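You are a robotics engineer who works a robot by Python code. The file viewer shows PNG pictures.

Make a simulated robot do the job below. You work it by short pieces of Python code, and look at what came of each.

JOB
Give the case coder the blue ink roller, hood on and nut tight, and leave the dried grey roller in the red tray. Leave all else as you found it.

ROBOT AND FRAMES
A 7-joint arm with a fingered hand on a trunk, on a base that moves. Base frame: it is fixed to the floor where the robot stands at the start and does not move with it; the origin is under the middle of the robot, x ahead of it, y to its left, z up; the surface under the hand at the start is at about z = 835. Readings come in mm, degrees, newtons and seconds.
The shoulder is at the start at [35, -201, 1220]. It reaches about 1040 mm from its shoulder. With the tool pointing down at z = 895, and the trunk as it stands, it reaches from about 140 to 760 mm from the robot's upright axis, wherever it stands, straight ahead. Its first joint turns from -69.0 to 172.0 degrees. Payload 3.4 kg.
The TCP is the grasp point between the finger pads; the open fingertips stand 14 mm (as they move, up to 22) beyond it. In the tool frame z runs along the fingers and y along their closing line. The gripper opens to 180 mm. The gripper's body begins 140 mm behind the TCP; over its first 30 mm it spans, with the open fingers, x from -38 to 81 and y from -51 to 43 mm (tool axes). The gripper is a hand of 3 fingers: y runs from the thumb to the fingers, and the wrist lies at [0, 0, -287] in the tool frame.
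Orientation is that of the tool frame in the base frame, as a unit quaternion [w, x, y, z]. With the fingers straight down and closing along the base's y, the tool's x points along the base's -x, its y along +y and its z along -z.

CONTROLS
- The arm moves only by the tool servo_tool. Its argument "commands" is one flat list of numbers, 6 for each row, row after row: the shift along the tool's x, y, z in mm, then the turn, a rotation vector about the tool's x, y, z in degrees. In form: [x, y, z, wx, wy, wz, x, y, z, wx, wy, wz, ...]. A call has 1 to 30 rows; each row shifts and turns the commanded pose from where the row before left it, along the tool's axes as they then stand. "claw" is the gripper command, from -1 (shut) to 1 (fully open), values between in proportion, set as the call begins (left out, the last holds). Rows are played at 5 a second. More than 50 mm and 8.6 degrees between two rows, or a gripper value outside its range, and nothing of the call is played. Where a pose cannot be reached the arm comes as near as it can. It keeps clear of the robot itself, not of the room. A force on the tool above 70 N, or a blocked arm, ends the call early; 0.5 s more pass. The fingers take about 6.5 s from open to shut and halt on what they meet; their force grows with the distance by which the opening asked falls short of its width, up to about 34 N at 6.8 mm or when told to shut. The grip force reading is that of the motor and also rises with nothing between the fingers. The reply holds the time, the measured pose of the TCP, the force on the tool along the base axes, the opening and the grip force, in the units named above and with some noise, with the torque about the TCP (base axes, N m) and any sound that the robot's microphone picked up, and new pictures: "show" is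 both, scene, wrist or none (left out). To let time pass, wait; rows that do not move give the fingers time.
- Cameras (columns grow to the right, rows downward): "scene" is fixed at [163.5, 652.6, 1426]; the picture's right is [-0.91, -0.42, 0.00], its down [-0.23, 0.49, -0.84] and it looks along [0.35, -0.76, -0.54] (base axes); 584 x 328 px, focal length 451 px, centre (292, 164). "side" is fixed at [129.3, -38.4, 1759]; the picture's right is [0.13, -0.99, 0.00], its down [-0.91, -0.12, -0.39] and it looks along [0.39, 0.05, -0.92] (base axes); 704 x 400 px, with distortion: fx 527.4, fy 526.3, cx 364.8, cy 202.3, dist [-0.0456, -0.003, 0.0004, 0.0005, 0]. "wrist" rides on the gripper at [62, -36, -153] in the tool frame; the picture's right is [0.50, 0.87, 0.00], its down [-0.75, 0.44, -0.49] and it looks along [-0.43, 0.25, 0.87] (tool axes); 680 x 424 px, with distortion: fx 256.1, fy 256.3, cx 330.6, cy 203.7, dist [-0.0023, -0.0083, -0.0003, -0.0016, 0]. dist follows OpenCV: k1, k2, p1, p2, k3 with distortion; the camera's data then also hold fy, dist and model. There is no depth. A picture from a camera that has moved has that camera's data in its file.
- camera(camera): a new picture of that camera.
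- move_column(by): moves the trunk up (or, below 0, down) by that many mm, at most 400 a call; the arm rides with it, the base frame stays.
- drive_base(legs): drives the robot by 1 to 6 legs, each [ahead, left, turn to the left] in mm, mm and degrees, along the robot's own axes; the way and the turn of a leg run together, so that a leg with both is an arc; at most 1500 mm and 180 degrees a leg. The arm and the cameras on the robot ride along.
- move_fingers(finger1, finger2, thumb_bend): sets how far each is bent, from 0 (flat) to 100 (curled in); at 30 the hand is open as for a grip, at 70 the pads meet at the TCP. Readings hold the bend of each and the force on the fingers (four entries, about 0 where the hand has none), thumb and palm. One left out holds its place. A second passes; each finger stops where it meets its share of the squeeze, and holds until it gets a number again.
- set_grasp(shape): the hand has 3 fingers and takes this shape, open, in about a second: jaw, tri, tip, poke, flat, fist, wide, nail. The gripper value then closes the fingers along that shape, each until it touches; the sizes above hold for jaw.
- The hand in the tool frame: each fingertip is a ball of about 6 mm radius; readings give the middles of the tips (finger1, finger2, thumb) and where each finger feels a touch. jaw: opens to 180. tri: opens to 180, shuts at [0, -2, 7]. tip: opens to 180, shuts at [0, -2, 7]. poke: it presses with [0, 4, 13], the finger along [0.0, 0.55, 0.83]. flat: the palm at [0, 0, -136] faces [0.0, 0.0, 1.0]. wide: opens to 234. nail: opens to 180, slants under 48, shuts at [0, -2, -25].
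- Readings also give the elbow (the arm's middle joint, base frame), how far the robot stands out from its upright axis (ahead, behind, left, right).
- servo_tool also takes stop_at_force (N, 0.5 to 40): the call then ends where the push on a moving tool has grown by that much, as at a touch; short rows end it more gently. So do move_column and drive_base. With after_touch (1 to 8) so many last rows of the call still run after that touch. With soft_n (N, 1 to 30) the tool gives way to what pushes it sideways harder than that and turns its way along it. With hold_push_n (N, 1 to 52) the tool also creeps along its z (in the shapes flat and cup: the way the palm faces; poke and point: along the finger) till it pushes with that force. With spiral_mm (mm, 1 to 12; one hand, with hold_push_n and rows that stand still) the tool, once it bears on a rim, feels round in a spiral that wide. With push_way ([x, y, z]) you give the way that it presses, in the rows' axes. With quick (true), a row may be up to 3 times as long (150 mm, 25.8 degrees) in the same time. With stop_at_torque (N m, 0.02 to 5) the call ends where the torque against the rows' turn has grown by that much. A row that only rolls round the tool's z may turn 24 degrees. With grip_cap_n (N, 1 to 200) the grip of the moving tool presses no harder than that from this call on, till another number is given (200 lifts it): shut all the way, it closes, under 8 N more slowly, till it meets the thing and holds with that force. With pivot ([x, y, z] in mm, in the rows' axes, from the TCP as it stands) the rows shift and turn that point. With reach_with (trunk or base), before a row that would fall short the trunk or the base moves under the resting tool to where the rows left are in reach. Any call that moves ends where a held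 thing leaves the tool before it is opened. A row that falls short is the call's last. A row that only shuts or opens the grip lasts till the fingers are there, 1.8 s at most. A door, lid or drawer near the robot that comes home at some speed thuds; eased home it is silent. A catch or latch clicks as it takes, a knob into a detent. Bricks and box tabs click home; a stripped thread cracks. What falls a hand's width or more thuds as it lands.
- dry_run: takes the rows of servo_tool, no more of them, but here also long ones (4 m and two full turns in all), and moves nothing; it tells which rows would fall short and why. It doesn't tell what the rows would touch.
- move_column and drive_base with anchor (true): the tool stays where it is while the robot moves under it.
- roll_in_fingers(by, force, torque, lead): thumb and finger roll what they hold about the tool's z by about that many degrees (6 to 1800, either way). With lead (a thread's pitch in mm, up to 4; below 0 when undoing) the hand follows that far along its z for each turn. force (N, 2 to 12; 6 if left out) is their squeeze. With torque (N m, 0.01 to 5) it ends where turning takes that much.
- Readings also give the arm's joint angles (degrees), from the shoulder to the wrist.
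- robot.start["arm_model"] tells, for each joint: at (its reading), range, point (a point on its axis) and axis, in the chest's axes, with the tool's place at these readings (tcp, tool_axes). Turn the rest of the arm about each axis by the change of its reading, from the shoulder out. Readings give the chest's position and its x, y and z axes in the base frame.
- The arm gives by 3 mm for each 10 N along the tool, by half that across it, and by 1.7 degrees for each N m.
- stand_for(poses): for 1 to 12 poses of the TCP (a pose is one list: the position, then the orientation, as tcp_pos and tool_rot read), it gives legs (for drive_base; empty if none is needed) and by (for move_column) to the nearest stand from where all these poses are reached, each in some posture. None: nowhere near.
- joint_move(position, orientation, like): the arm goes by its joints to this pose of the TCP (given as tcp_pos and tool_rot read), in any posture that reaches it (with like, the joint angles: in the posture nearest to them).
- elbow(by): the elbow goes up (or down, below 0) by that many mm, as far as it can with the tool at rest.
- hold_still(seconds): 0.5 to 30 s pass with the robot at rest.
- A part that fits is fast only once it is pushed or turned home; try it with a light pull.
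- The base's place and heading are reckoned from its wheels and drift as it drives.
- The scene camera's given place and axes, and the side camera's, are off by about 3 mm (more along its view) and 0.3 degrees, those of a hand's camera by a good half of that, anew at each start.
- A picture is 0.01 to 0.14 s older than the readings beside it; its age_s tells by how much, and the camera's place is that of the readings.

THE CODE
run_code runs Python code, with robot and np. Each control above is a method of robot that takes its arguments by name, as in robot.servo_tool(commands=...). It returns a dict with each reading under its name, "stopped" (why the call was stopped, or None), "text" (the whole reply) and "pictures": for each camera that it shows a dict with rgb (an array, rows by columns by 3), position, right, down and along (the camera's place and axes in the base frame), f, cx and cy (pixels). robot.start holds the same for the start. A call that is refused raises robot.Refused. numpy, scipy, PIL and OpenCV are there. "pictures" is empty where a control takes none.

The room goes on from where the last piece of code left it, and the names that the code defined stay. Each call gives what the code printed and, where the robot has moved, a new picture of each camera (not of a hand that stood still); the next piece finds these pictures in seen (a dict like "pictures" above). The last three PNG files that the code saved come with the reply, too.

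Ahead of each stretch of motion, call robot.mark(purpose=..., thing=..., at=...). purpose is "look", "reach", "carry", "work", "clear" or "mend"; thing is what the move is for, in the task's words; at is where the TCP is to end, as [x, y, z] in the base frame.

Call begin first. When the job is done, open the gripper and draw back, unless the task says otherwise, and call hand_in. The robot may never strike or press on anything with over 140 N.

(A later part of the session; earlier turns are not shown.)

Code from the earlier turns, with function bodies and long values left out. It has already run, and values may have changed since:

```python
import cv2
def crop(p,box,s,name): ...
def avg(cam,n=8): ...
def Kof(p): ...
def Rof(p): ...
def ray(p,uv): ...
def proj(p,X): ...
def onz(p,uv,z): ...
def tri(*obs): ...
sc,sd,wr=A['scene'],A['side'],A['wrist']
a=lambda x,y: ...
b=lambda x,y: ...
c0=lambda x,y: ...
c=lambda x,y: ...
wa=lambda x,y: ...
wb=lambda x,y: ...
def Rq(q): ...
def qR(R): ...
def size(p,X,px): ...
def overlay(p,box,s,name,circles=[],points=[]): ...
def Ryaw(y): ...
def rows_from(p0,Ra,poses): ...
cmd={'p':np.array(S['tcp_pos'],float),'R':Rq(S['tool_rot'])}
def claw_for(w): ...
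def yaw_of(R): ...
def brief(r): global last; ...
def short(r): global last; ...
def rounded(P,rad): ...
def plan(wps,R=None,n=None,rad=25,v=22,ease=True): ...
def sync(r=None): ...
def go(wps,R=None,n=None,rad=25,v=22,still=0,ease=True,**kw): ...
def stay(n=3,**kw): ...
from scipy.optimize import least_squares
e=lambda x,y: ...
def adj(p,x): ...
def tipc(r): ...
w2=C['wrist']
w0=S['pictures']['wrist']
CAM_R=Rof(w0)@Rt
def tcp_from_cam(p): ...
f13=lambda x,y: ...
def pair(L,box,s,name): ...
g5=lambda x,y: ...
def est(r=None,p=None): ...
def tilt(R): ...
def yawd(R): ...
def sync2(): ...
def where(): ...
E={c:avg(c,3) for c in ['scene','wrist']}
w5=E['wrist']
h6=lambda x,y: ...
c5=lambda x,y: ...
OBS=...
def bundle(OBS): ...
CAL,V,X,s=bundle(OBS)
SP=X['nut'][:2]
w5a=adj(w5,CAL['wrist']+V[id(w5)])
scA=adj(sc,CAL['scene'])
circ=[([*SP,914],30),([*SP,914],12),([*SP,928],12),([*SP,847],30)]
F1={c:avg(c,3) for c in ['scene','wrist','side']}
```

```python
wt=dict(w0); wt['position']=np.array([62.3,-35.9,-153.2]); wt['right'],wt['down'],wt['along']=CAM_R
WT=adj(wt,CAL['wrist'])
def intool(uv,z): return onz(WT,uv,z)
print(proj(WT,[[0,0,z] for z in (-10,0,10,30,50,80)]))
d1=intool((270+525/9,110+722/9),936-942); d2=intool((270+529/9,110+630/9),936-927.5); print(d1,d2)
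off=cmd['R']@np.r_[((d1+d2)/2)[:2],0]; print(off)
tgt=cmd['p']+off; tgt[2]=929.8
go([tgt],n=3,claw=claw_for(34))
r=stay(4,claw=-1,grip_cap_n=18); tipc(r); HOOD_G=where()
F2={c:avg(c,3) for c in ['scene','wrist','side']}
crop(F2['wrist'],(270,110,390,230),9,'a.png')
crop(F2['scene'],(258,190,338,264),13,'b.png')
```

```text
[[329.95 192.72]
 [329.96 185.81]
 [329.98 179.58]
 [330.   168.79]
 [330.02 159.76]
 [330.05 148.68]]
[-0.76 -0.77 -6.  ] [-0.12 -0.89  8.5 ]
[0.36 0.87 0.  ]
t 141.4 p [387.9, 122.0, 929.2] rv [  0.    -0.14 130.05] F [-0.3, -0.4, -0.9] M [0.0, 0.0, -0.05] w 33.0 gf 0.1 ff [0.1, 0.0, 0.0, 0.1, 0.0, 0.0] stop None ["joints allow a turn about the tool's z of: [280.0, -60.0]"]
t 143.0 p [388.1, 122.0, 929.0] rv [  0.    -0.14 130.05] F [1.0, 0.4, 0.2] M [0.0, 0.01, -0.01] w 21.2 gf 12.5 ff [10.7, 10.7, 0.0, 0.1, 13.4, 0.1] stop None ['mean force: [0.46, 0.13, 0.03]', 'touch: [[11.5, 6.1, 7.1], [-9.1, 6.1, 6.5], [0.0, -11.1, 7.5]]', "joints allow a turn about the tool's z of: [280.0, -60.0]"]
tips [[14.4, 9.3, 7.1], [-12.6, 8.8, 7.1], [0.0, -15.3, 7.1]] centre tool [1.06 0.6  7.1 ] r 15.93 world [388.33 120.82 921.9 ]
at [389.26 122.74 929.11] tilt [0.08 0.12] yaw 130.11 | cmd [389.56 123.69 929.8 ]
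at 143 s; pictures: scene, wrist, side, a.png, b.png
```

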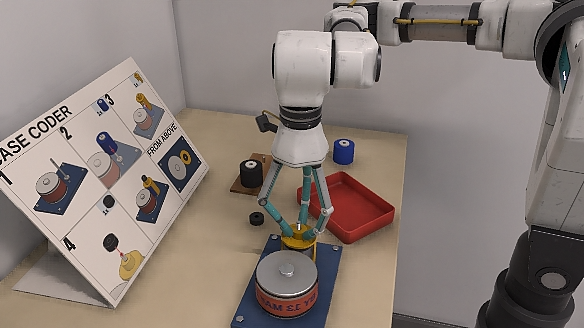

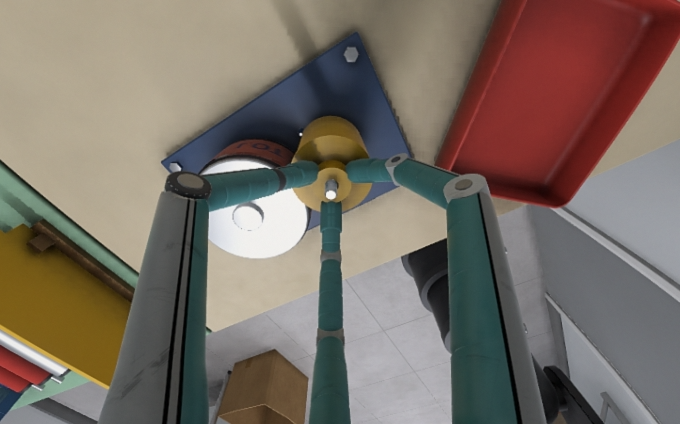

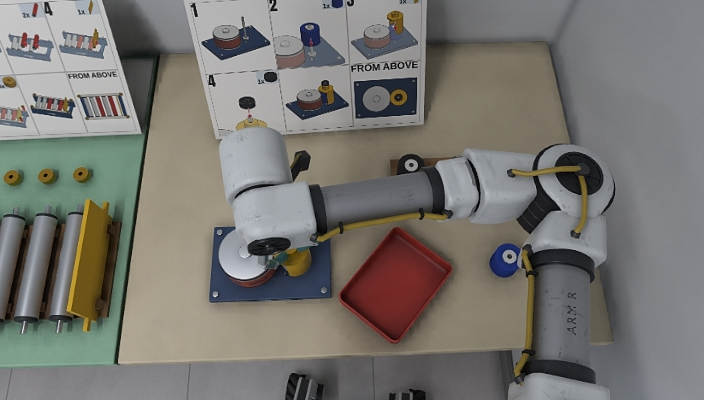

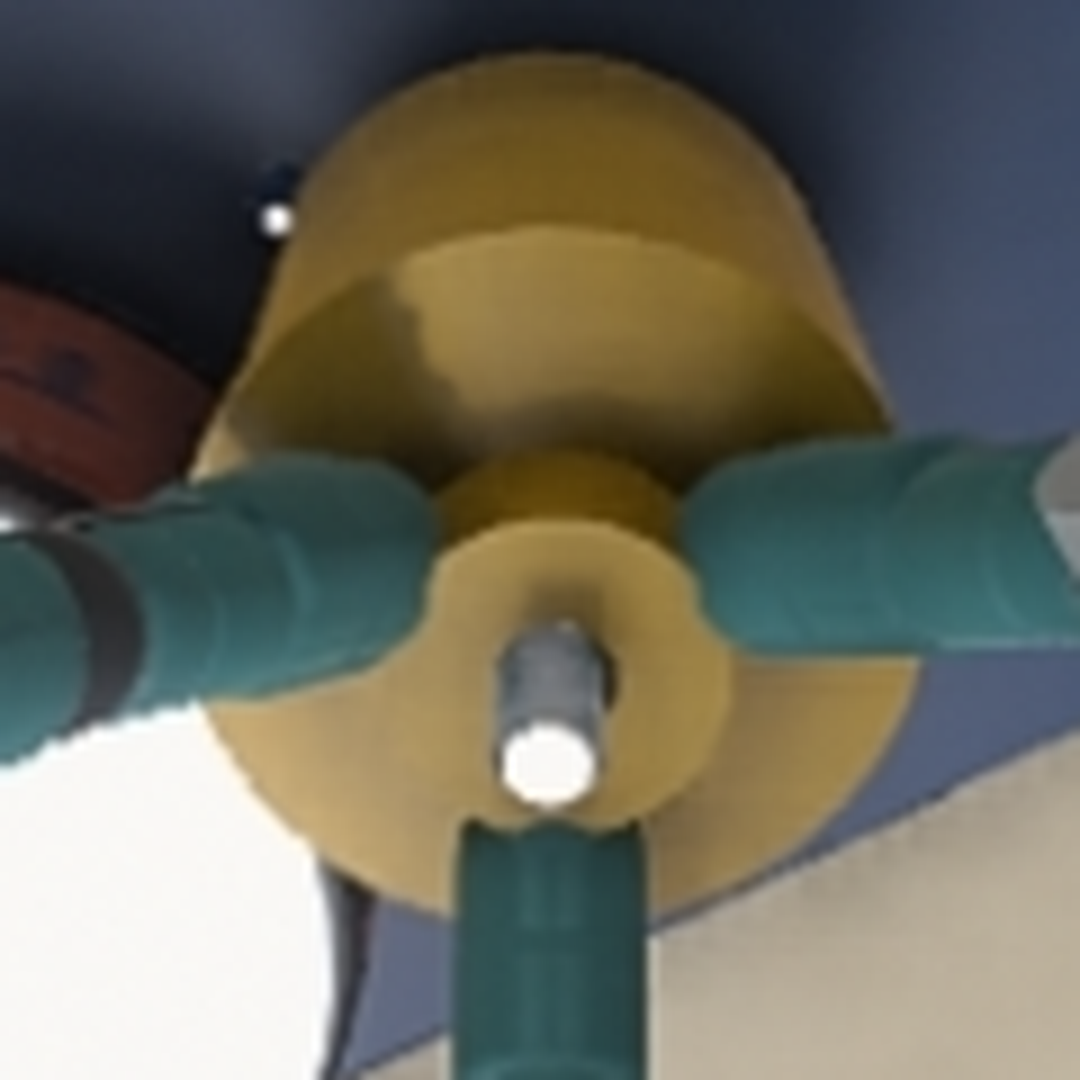

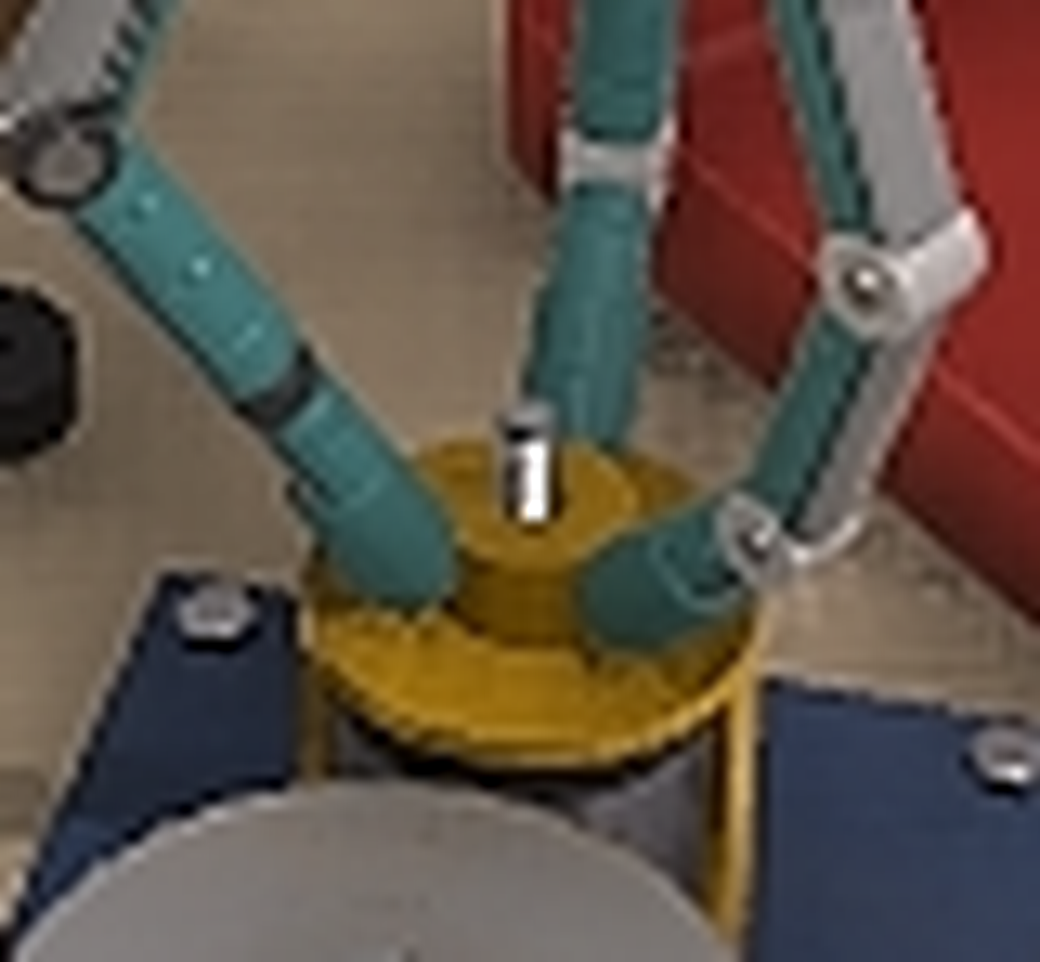

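```python
HP=np.array([515.,125.])
robot.mark(purpose='carry',thing='hood',at=[515,125,917])
HOOD_CMD=cmd['p'].copy()
r=go([cmd['p']+[0,0,40]],n=8,ease=False,stop_at_force=8); where()
F3={c:avg(c,3) for c in ['scene','wrist','side']}
crop(F3['wrist'],(270,110,390,230),9,'a.png')
crop(F3['scene'],(258,190,338,264),13,'b.png')
```

```text
t 145.2 p [388.0, 123.4, 970.3] rv [  0.    -0.14 130.05] F [1.0, -0.8, -0.1] M [0.02, 0.0, -0.03] w 21.2 gf 12.9 ff [11.3, 11.3, 0.1, 0.0, 14.1, 0.2] stop None ['touch: [[12.4, 7.5, 7.2], [-10.0, 6.2, 8.0], [-0.4, -11.2, 7.0]]', "joints allow a turn about the tool's z of: [280.0, -60.0]"]
at [388.47 122.93 969.39] tilt [0.02 0.12] yaw 130.08 | cmd [389.56 123.69 969.8 ]
at 145 s; pictures: scene, wrist, side, a.png, b.png
```

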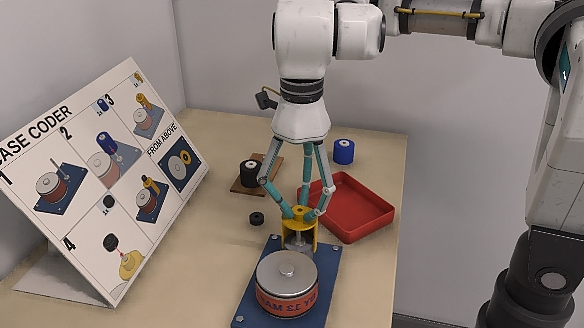

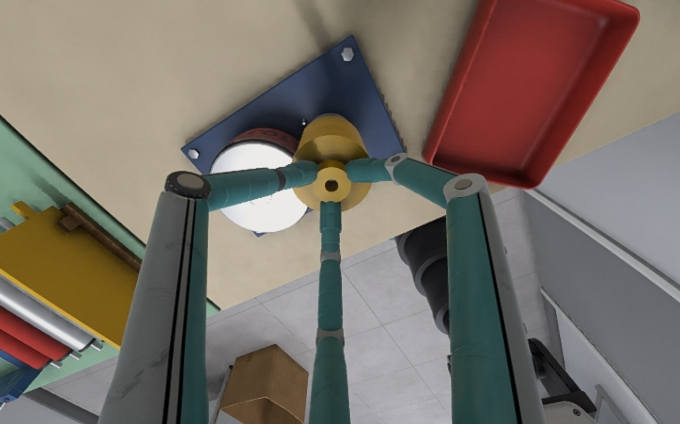

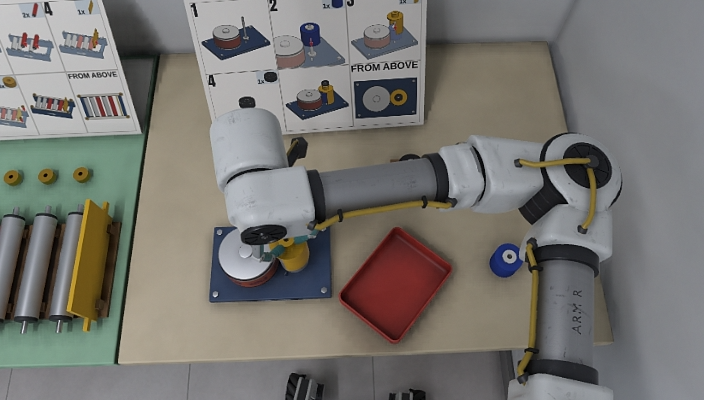

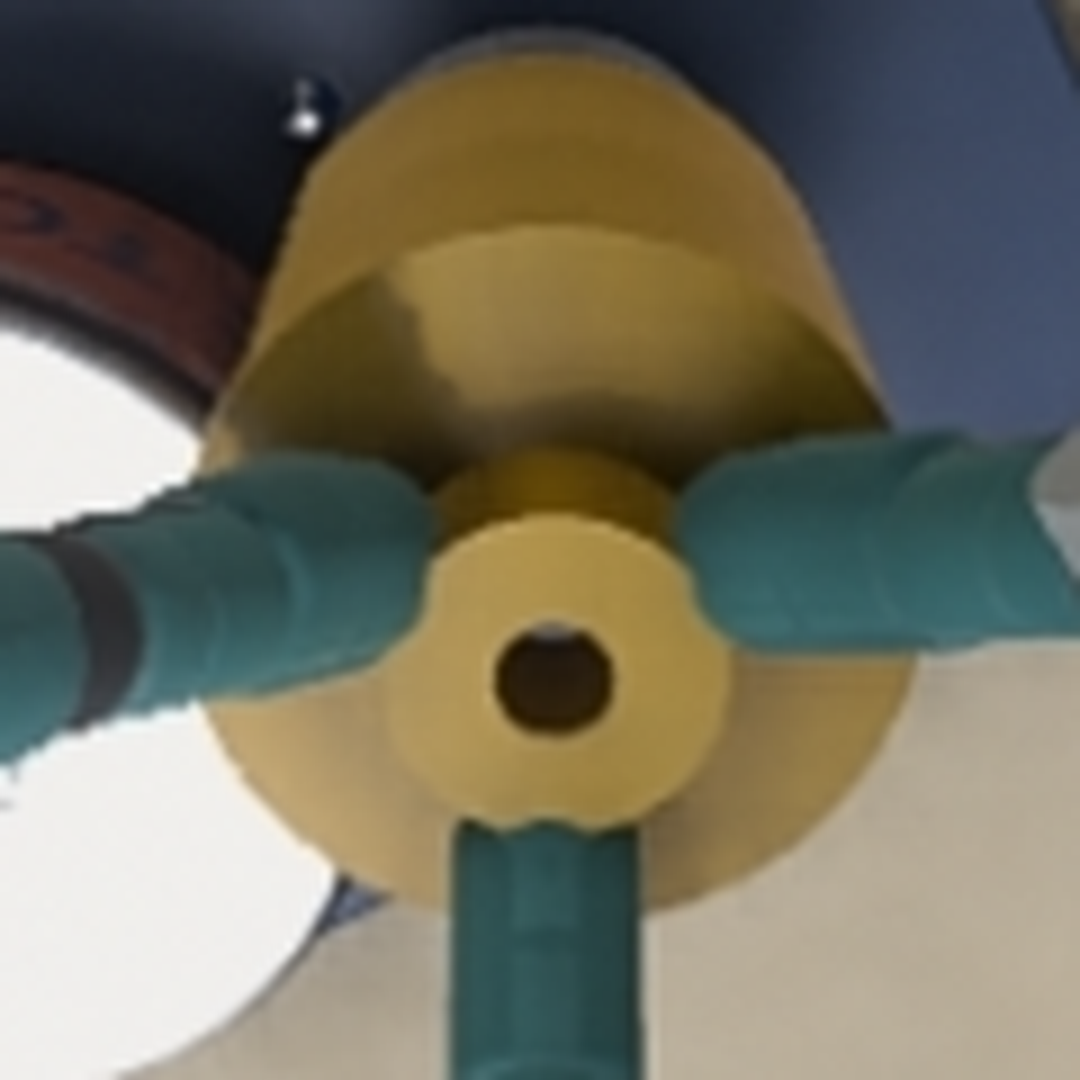

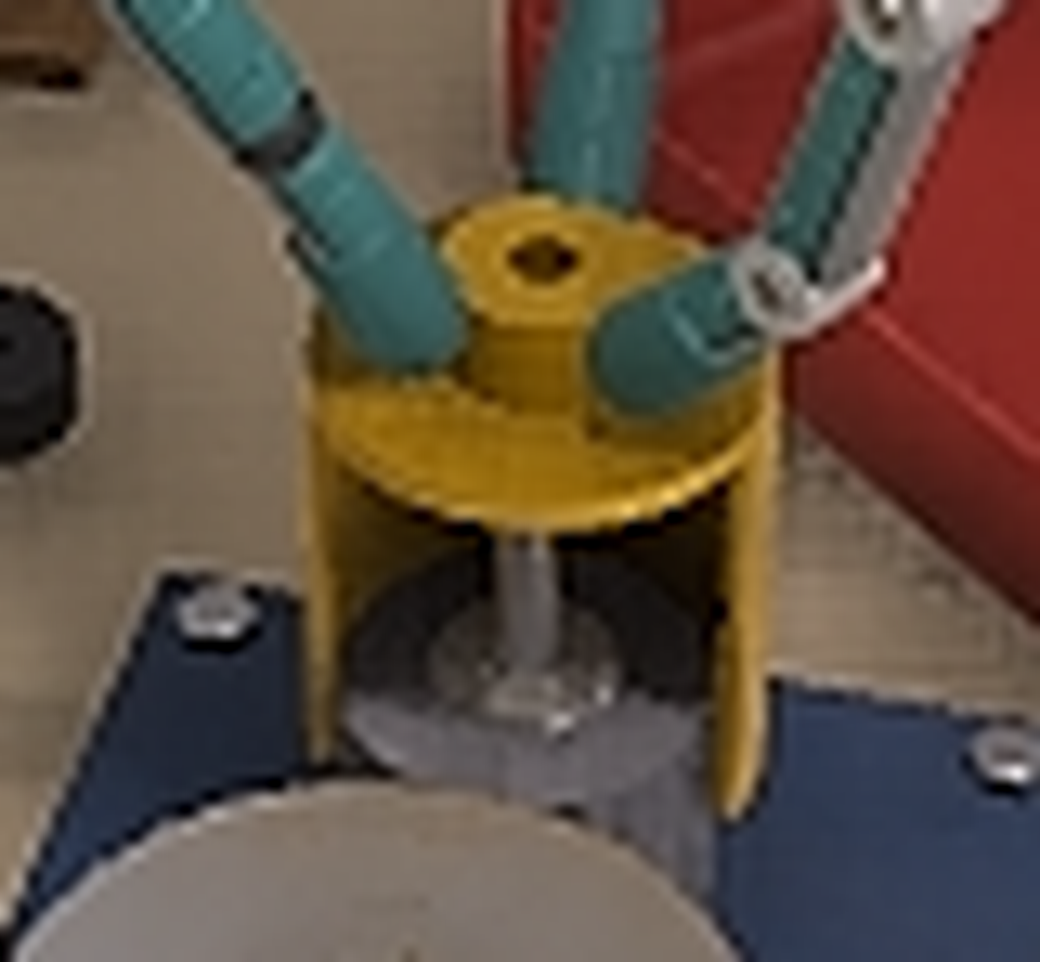

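```python
p=cmd['p']
go([[p[0],p[1],1046],[*HP,1025],[*HP,926]],n=18,rad=[28,60]); where()
r=go([[*HP,910]],n=10,ease=False,stop_at_force=2.5); where()
G1={c:avg(c,3) for c in ['scene','wrist','side']}
pair([F3['wrist'],G1['wrist']],(280,105,380,220),7,'a.png')
u=proj(scA,[*HP,875])[0].astype(int); crop(G1['scene'],(u[0]-40,u[1]-45,u[0]+40,u[1]+40),12,'b.png')
```

```text
t 149.2 p [514.5, 123.8, 925.4] rv [  0.14   0.   130.05] F [-0.1, 0.0, -1.1] M [0.03, 0.03, -0.03] w 21.0 gf 12.5 ff [11.1, 10.6, 0.0, 0.1, 13.6, 0.0] stop None ['touch: [[12.0, 5.6, 7.0], [-11.4, 4.6, 6.2], [-0.1, -12.7, 6.7]]', "joints allow a turn about the tool's z of: [300.0, -40.0]"]
at [514.62 124.27 925.72] tilt [-0.09  0.07] yaw 130.09 | cmd [515. 125. 926.]
t 151.4 p [514.8, 124.4, 917.6] rv [  0.    -0.14 130.05] F [-0.4, 1.0, 0.9] M [0.04, -0.05, 0.01] w 20.9 gf 14.9 ff [12.2, 12.3, 0.0, 0.0, 15.3, 0.1] stop stopped in row 9: the force on the tool changed by as much as was asked; the commanded pose now lies on the row's line, as far along as the tool got ['touch: [[12.0, 6.0, 6.4], [-11.2, 5.5, 6.5], [0.0, -11.8, 6.8]]', "joints allow a turn about the tool's z of: [300.0, -40.0]", "stopped in row 9: the force on the tool changed by as much as was asked; the commanded pose now lies on the row's line, as far along as the tool got"]
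at [514.09 124.57 916.58] tilt [0.07 0.14] yaw 130.13 | cmd [515. 125. 910.]
at 151 s; pictures: scene, wrist, side, a.png, b.png
```

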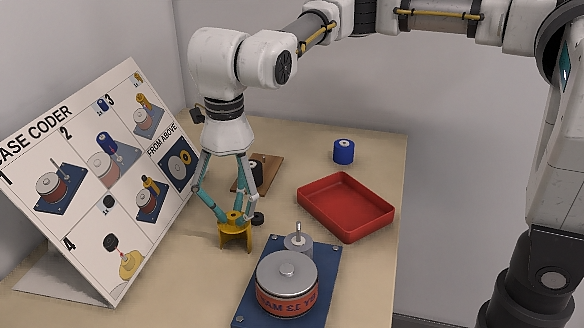

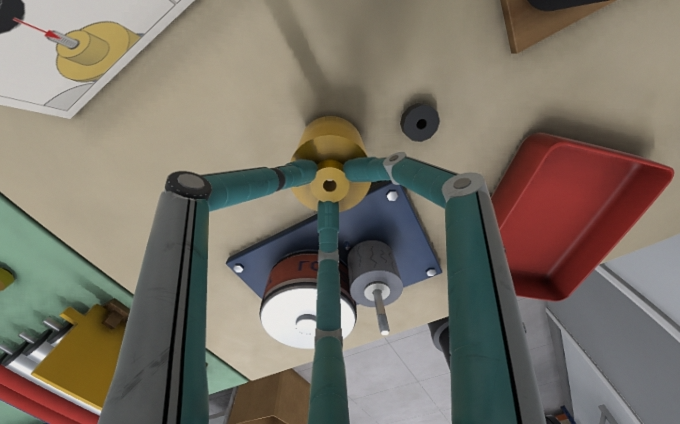

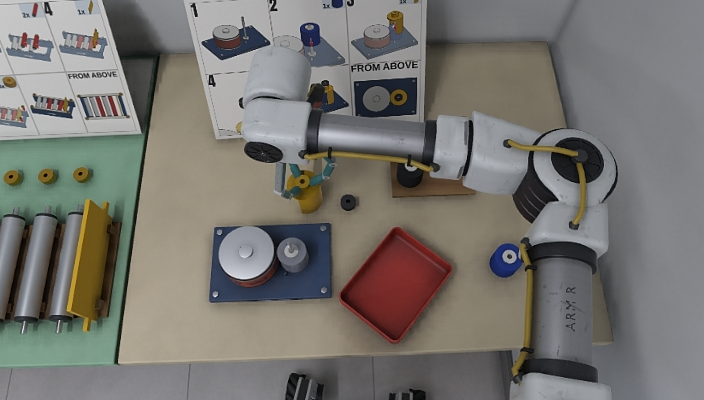

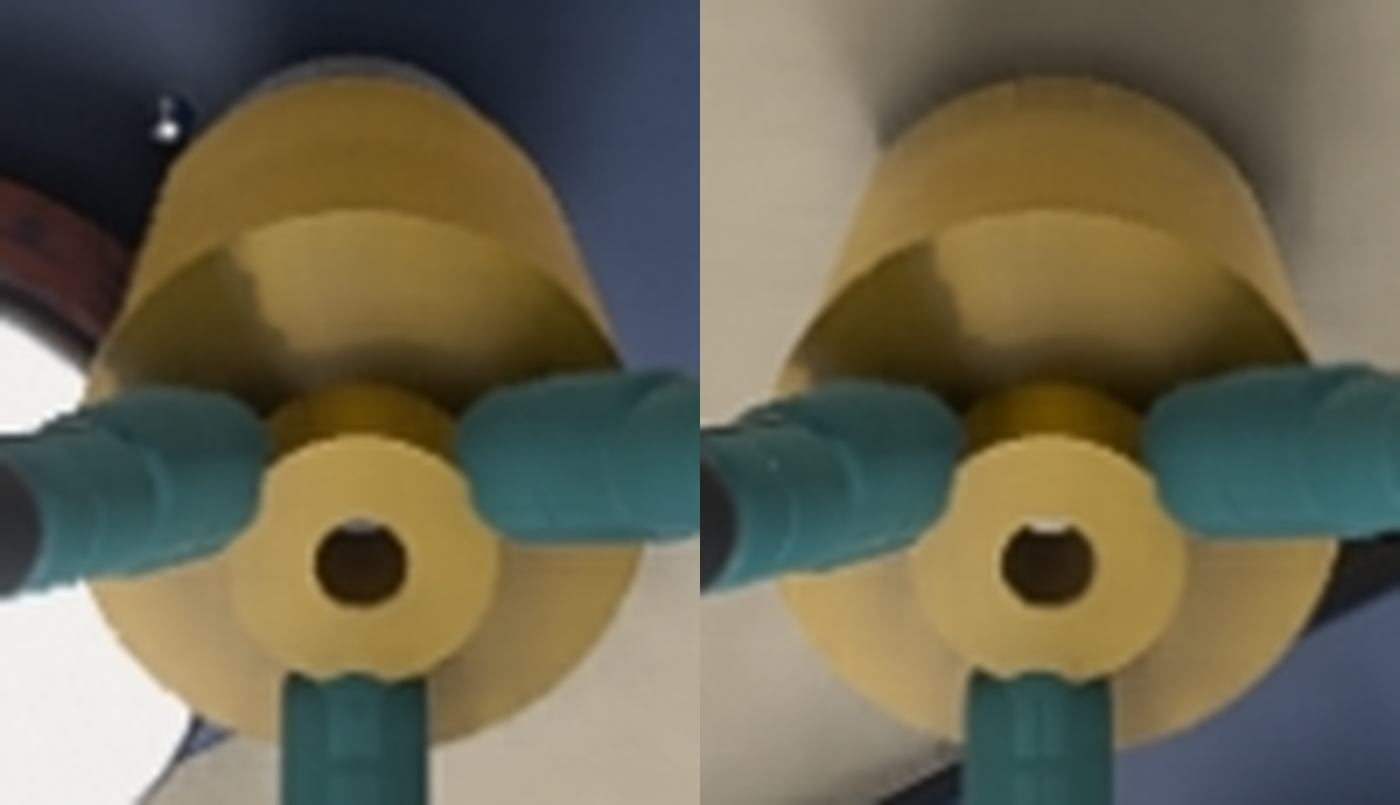

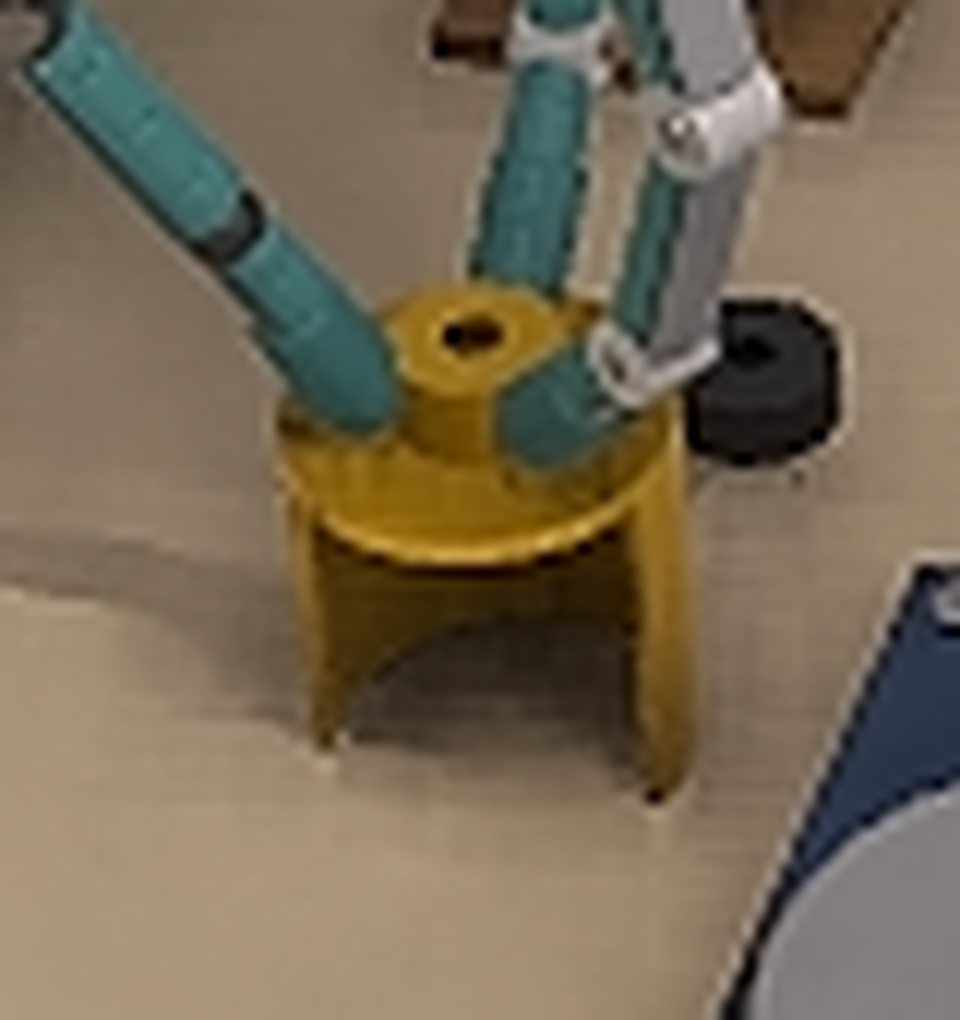

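```python
w6=G1['wrist']; w6a=adj(w6,CAL['wrist'])
DR=X['drum knob'][:2]
circ=[([*SP,904],25),([*SP,907],12),([*SP,860],25),([*SP,942],3.4),([*DR,904],47),([*DR,896],50)]
overlay(w6a,(220,175,450,355),6,'a.png',circles=circ)
overlay(adj(G1['scene'],CAL['scene']),(250,212,330,292),13,'b.png',circles=circ)
overlay(adj(G1['side'],CAL['side']),(215,215,325,295),12,'c.png',circles=circ)
```

```text
at 151 s; pictures: a.png, b.png, c.png
```

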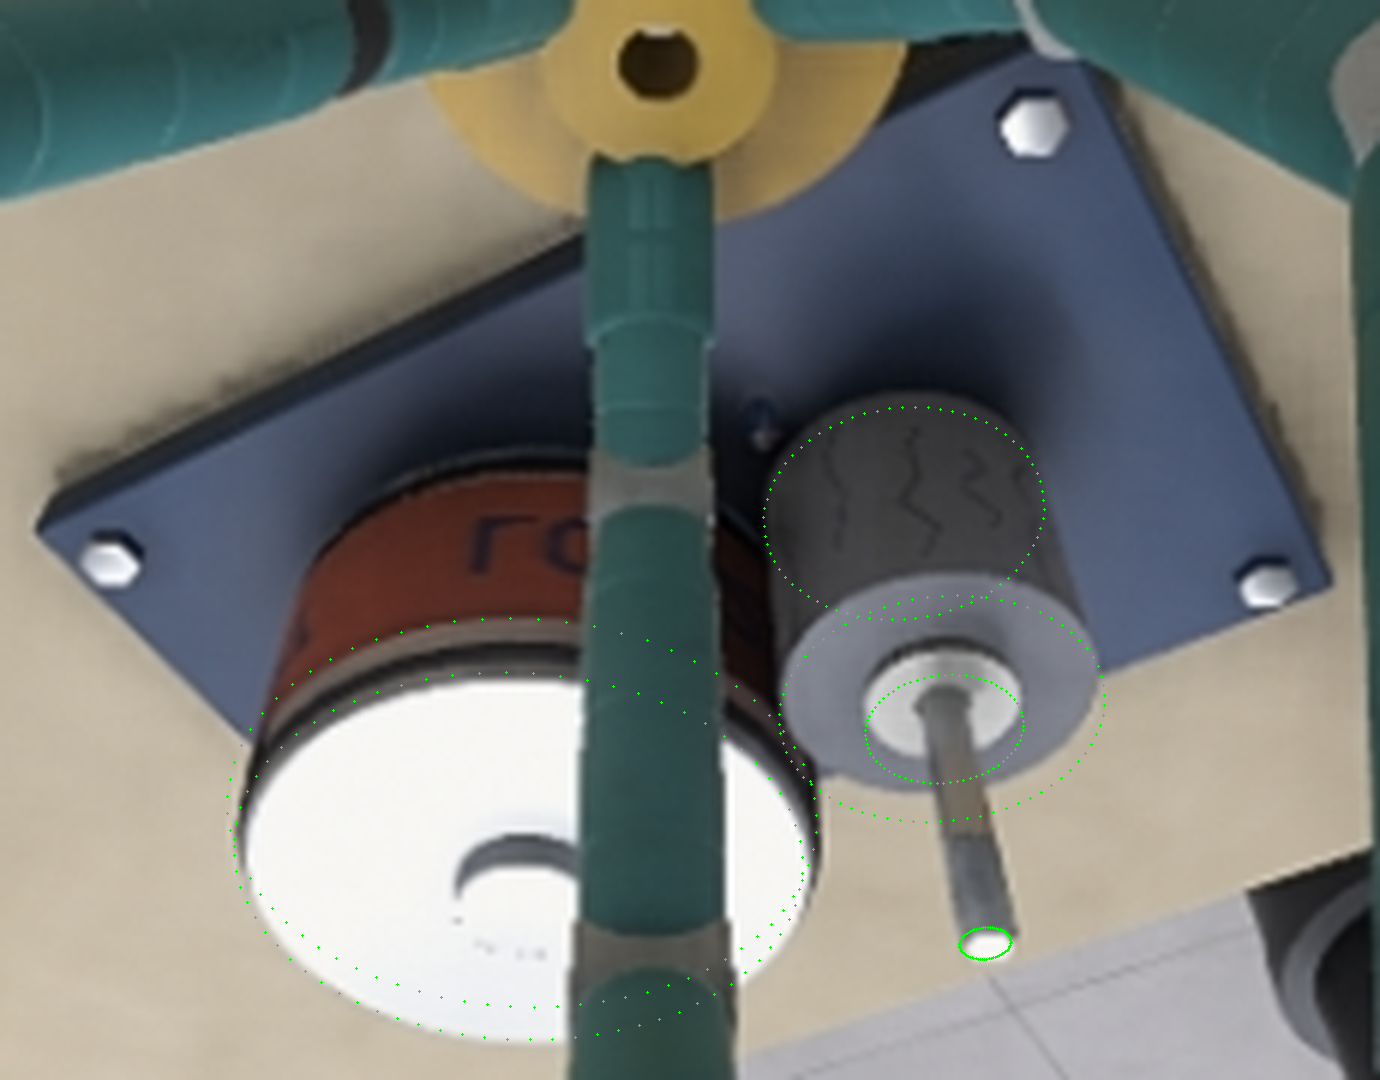

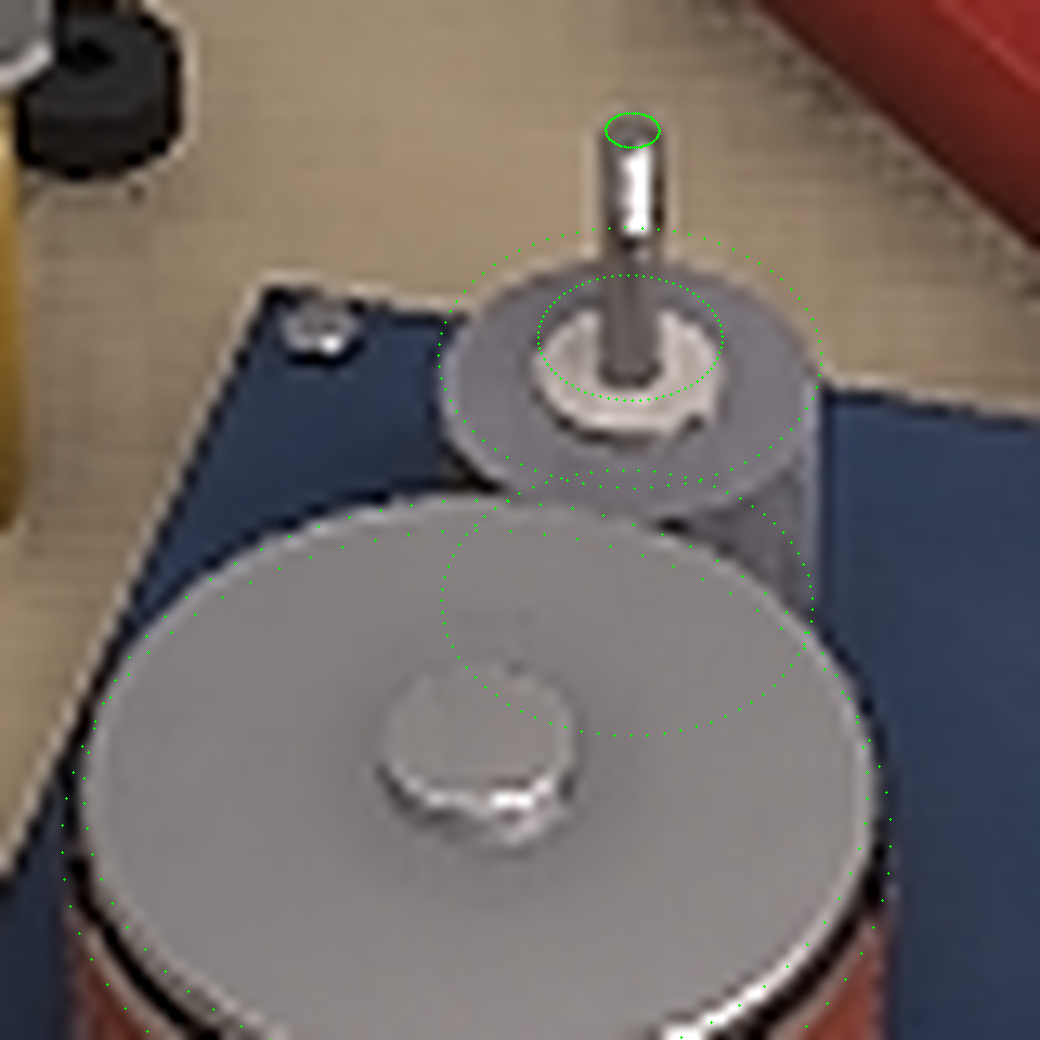

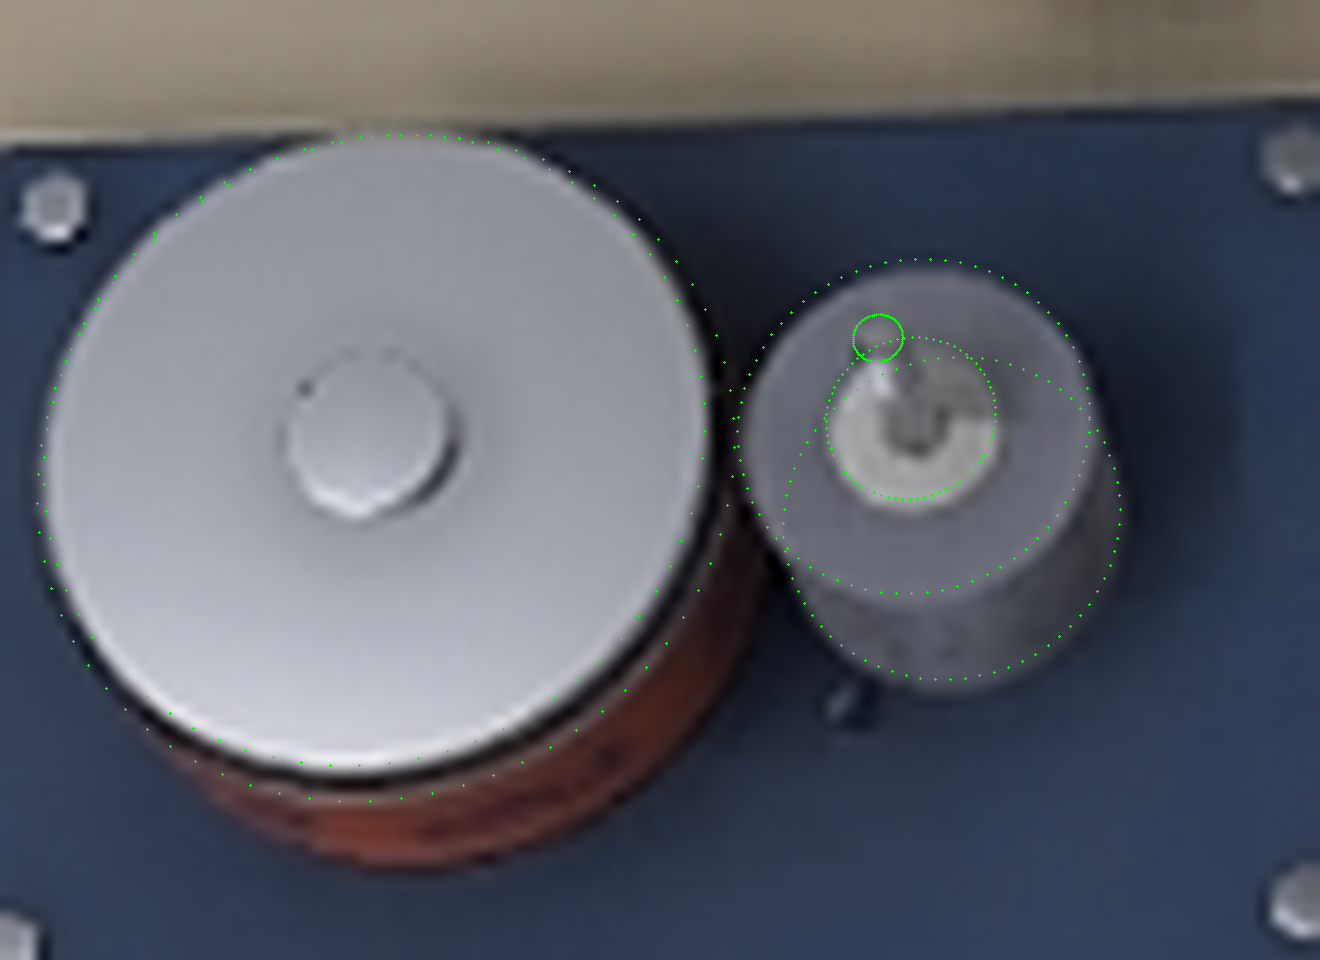

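```python
cmd['p']=np.array([514.4,124.4,916.8])
HOOD_PARK=cmd['p'].copy()
robot.mark(purpose='clear',thing='hood',at=[514.4,124.4,950])
r=go([cmd['p']+[0,0,0.3]],n=3,claw=claw_for(38))
G2=avg('wrist',3)
def hole(p,box,thr=70):
    g=p['rgb'].astype(float)[box[1]:box[3],box[0]:box[2]].max(2); m=(g<thr).astype(np.uint8)
    n,lab,st,cen=cv2.connectedComponentsWithStats(m); k=1+np.argmax(st[1:,4]); return cen[k]+box[:2]+0.5,st[k,4]
h1,h2=hole(G1['wrist'],(318,174,342,198),95),hole(G2,(318,174,342,198),95); print(h1,h2)
pair([G1['wrist'],G2],(280,105,380,220),7,'a.png')
if np.linalg.norm(h1[0]-h2[0])<3:
    robot.mark(purpose='reach',thing='dried grey roller',at=[389.2,122.8,893])
    go([[*HOOD_PARK[:2],975],[*SP,978],[*SP,922]],n=14,rad=[28,22],claw=claw_for(66)); where()
    H1={c:avg(c,3) for c in ['scene','wrist','side']}
    overlay(adj(H1['wrist'],CAL['wrist']),(260,100,400,240),8,'b.png',circles=[([*SP,899],25),([*SP,902.5],12),([*SP,942],3.4)])
```

```text
t 152.9 p [514.8, 124.5, 917.4] rv [  0.    -0.14 130.05] F [0.7, 0.3, 0.0] M [0.02, -0.01, 0.0] w 38.2 gf 0.2 ff [0.0, 0.0, 0.1, 0.1, 0.0, 0.0] stop None ["joints allow a turn about the tool's z of: [300.0, -40.0]"]
(array([329.7 , 185.84]), np.int32(116)) (array([329.73, 185.78]), np.int32(116))
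t 156.2 p [389.0, 122.4, 921.4] rv [  0.    -0.14 130.05] F [-0.1, -0.1, 0.7] M [-0.01, -0.01, -0.01] w 66.1 gf 0.0 ff [0.0, 0.1, 0.0, 0.1, 0.2, 0.0] stop None ["joints allow a turn about the tool's z of: [280.0, -60.0]"]
at [389.28 122.17 921.44] tilt [0.05 0.1 ] yaw 130.13 | cmd [389.2  122.82 922.  ]
at 156 s; pictures: scene, wrist, side, a.png, b.png
```

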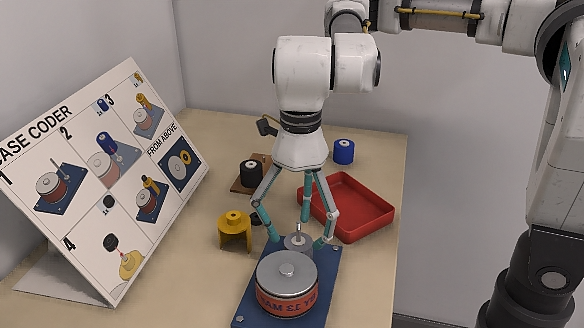

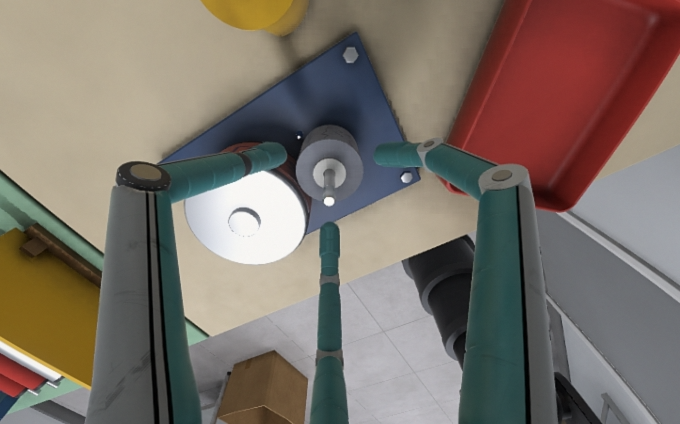

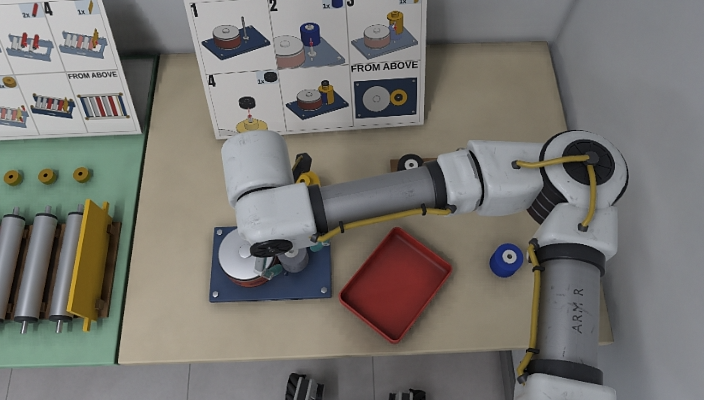

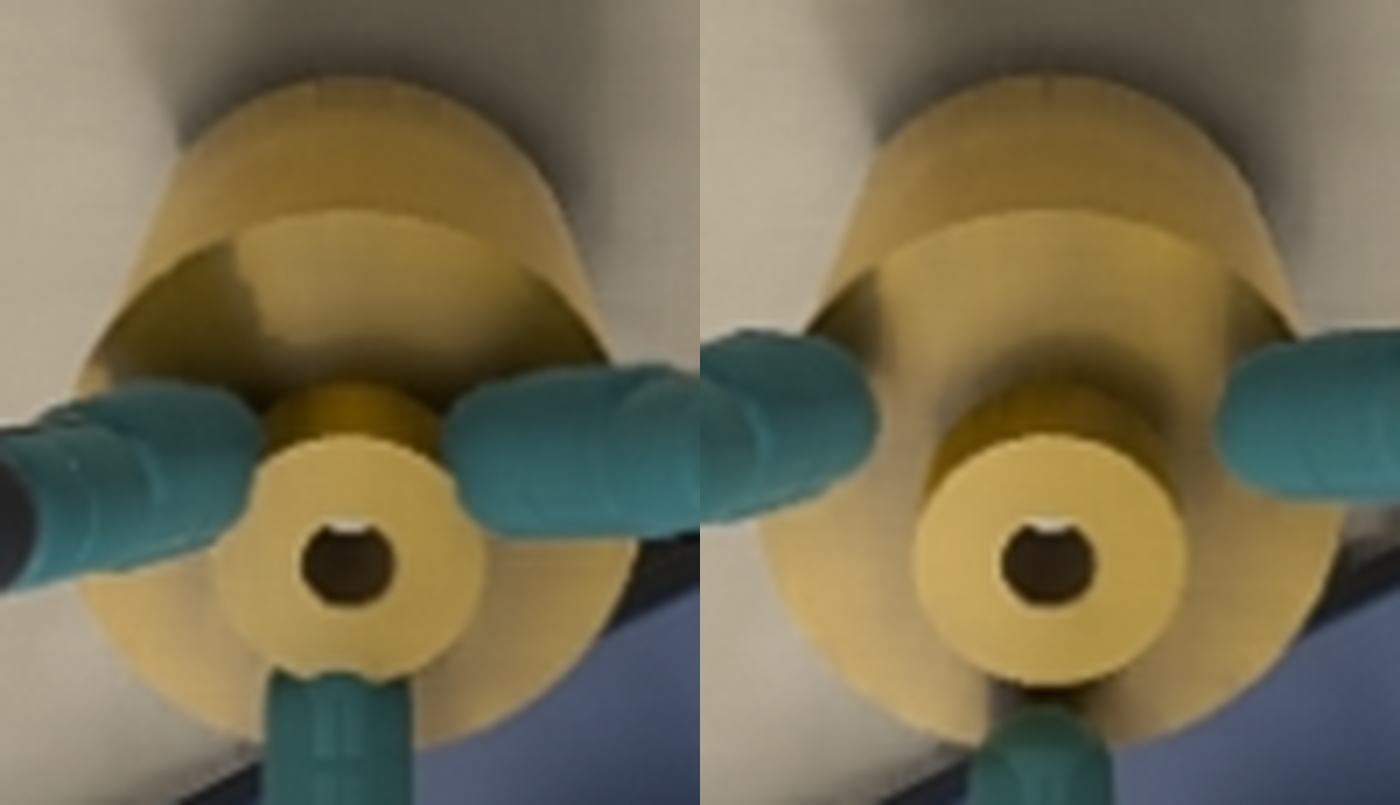

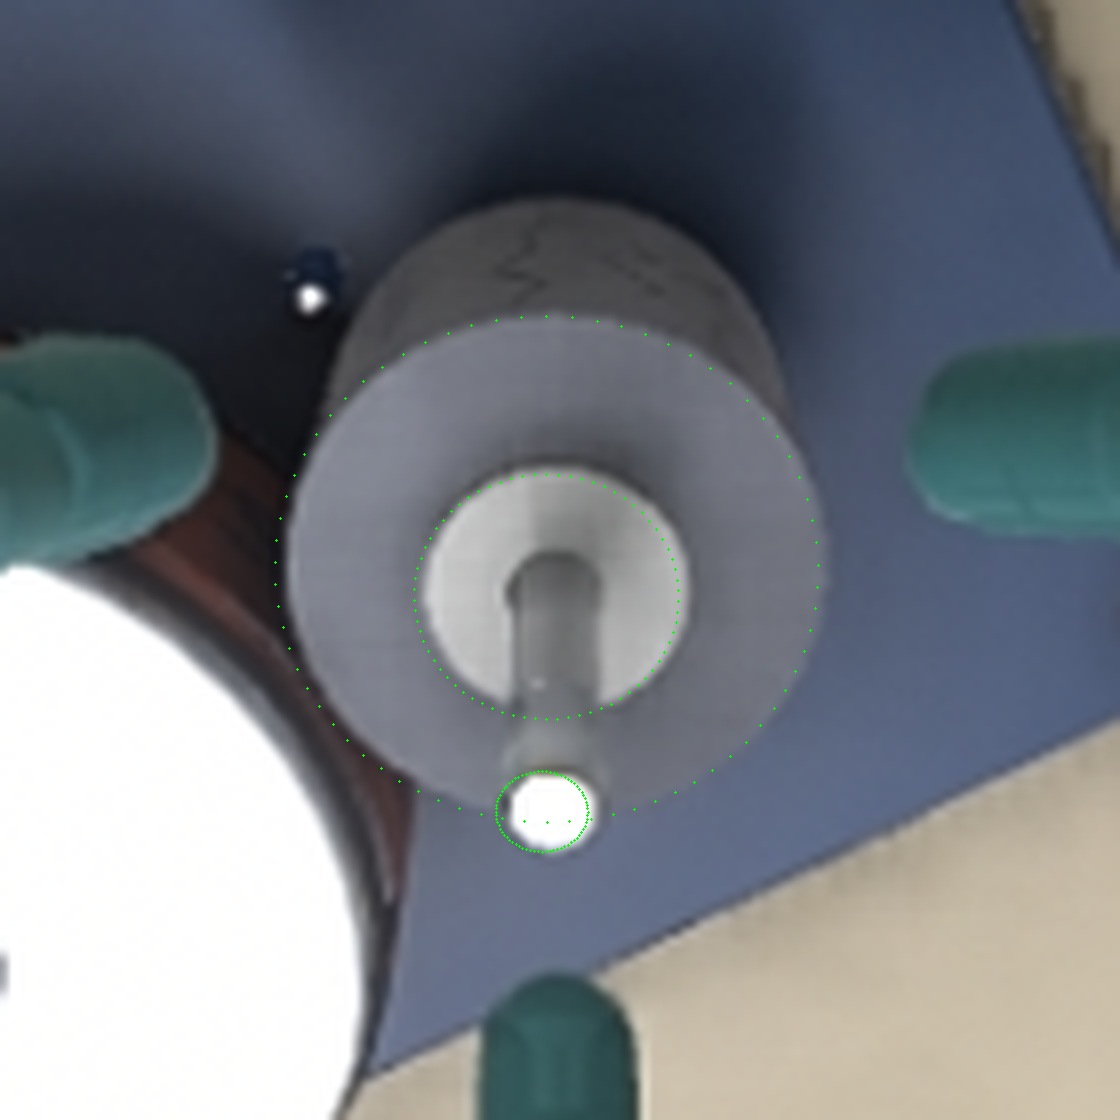

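```python
d1=intool((260+552/8,100+812/8),921.5-942); print(d1)
tgt=cmd['p']+cmd['R']@np.r_[d1[:2],0]*0.6; tgt[2]=893.5
go([tgt],n=4,claw=claw_for(60))
r=stay(4,claw=-1,grip_cap_n=14); tipc(r); where()
H2={c:avg(c,3) for c in ['scene','wrist','side']}
robot.mark(purpose='carry',thing='dried grey roller',at=[370,-62,879])
if r['gripper_force']>5 and 43<r['gripper_width']<52:
    r=go([cmd['p']+[0,0,97]],n=12,ease=False,stop_at_force=8); where()
H3={c:avg(c,3) for c in ['scene','wrist','side']}
pair([H2['wrist'],H3['wrist']],(275,110,385,245),6,'a.png')
pair([H2['scene'],H3['scene']],(265,175,335,270),10,'b.png')
```

```text
[ -0.69  -0.24 -20.5 ]
t 157.3 p [389.3, 123.3, 891.7] rv [  0.14   0.   130.05] F [-0.5, -0.1, -0.3] M [-0.02, -0.04, 0.01] w 59.6 gf 0.1 ff [0.0, 0.0, 0.1, 0.0, 0.0, 0.0] stop None ["joints allow a turn about the tool's z of: [280.0, -60.0]"]
t 158.9 p [389.1, 123.4, 891.6] rv [  0.    -0.14 130.05] F [-0.3, 0.3, 0.1] M [-0.05, 0.0, -0.03] w 45.9 gf 14.5 ff [12.1, 12.4, 0.1, 0.0, 12.1, 0.1] stop None ['mean force: [0.28, -0.13, 0.1]', 'touch: [[21.1, 14.1, 6.8], [-23.0, 12.0, 7.1], [1.0, -23.4, 6.0]]', "joints allow a turn about the tool's z of: [280.0, -60.0]"]
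tips [[25.0, 14.8, 6.8], [-24.4, 14.3, 7.2], [-0.4, -27.8, 5.8]] centre tool [0.44 0.57 6.6 ] r 28.38 world [388.95 122.71 885.  ]
at [389.99 123.39 891.65] tilt [-0.01  0.09] yaw 130.09 | cmd [389.05 123.23 893.5 ]
t 163.2 p [389.1, 121.8, 989.3] rv [  0.    -0.14 130.05] F [0.4, 0.1, -0.7] M [-0.03, 0.0, 0.0] w 46.0 gf 13.7 ff [12.9, 12.8, 0.1, 0.1, 12.2, 0.0] stop None ['touch: [[21.0, 14.0, 7.3], [-22.2, 12.2, 6.8], [0.8, -24.3, 5.6]]', "joints allow a turn about the tool's z of: [320.0, -60.0]"]
at [389.57 122.06 989.39] tilt [0.01 0.1 ] yaw 130.1 | cmd [389.05 123.23 990.5 ]
at 163 s; pictures: scene, wrist, side, a.png, b.png
```

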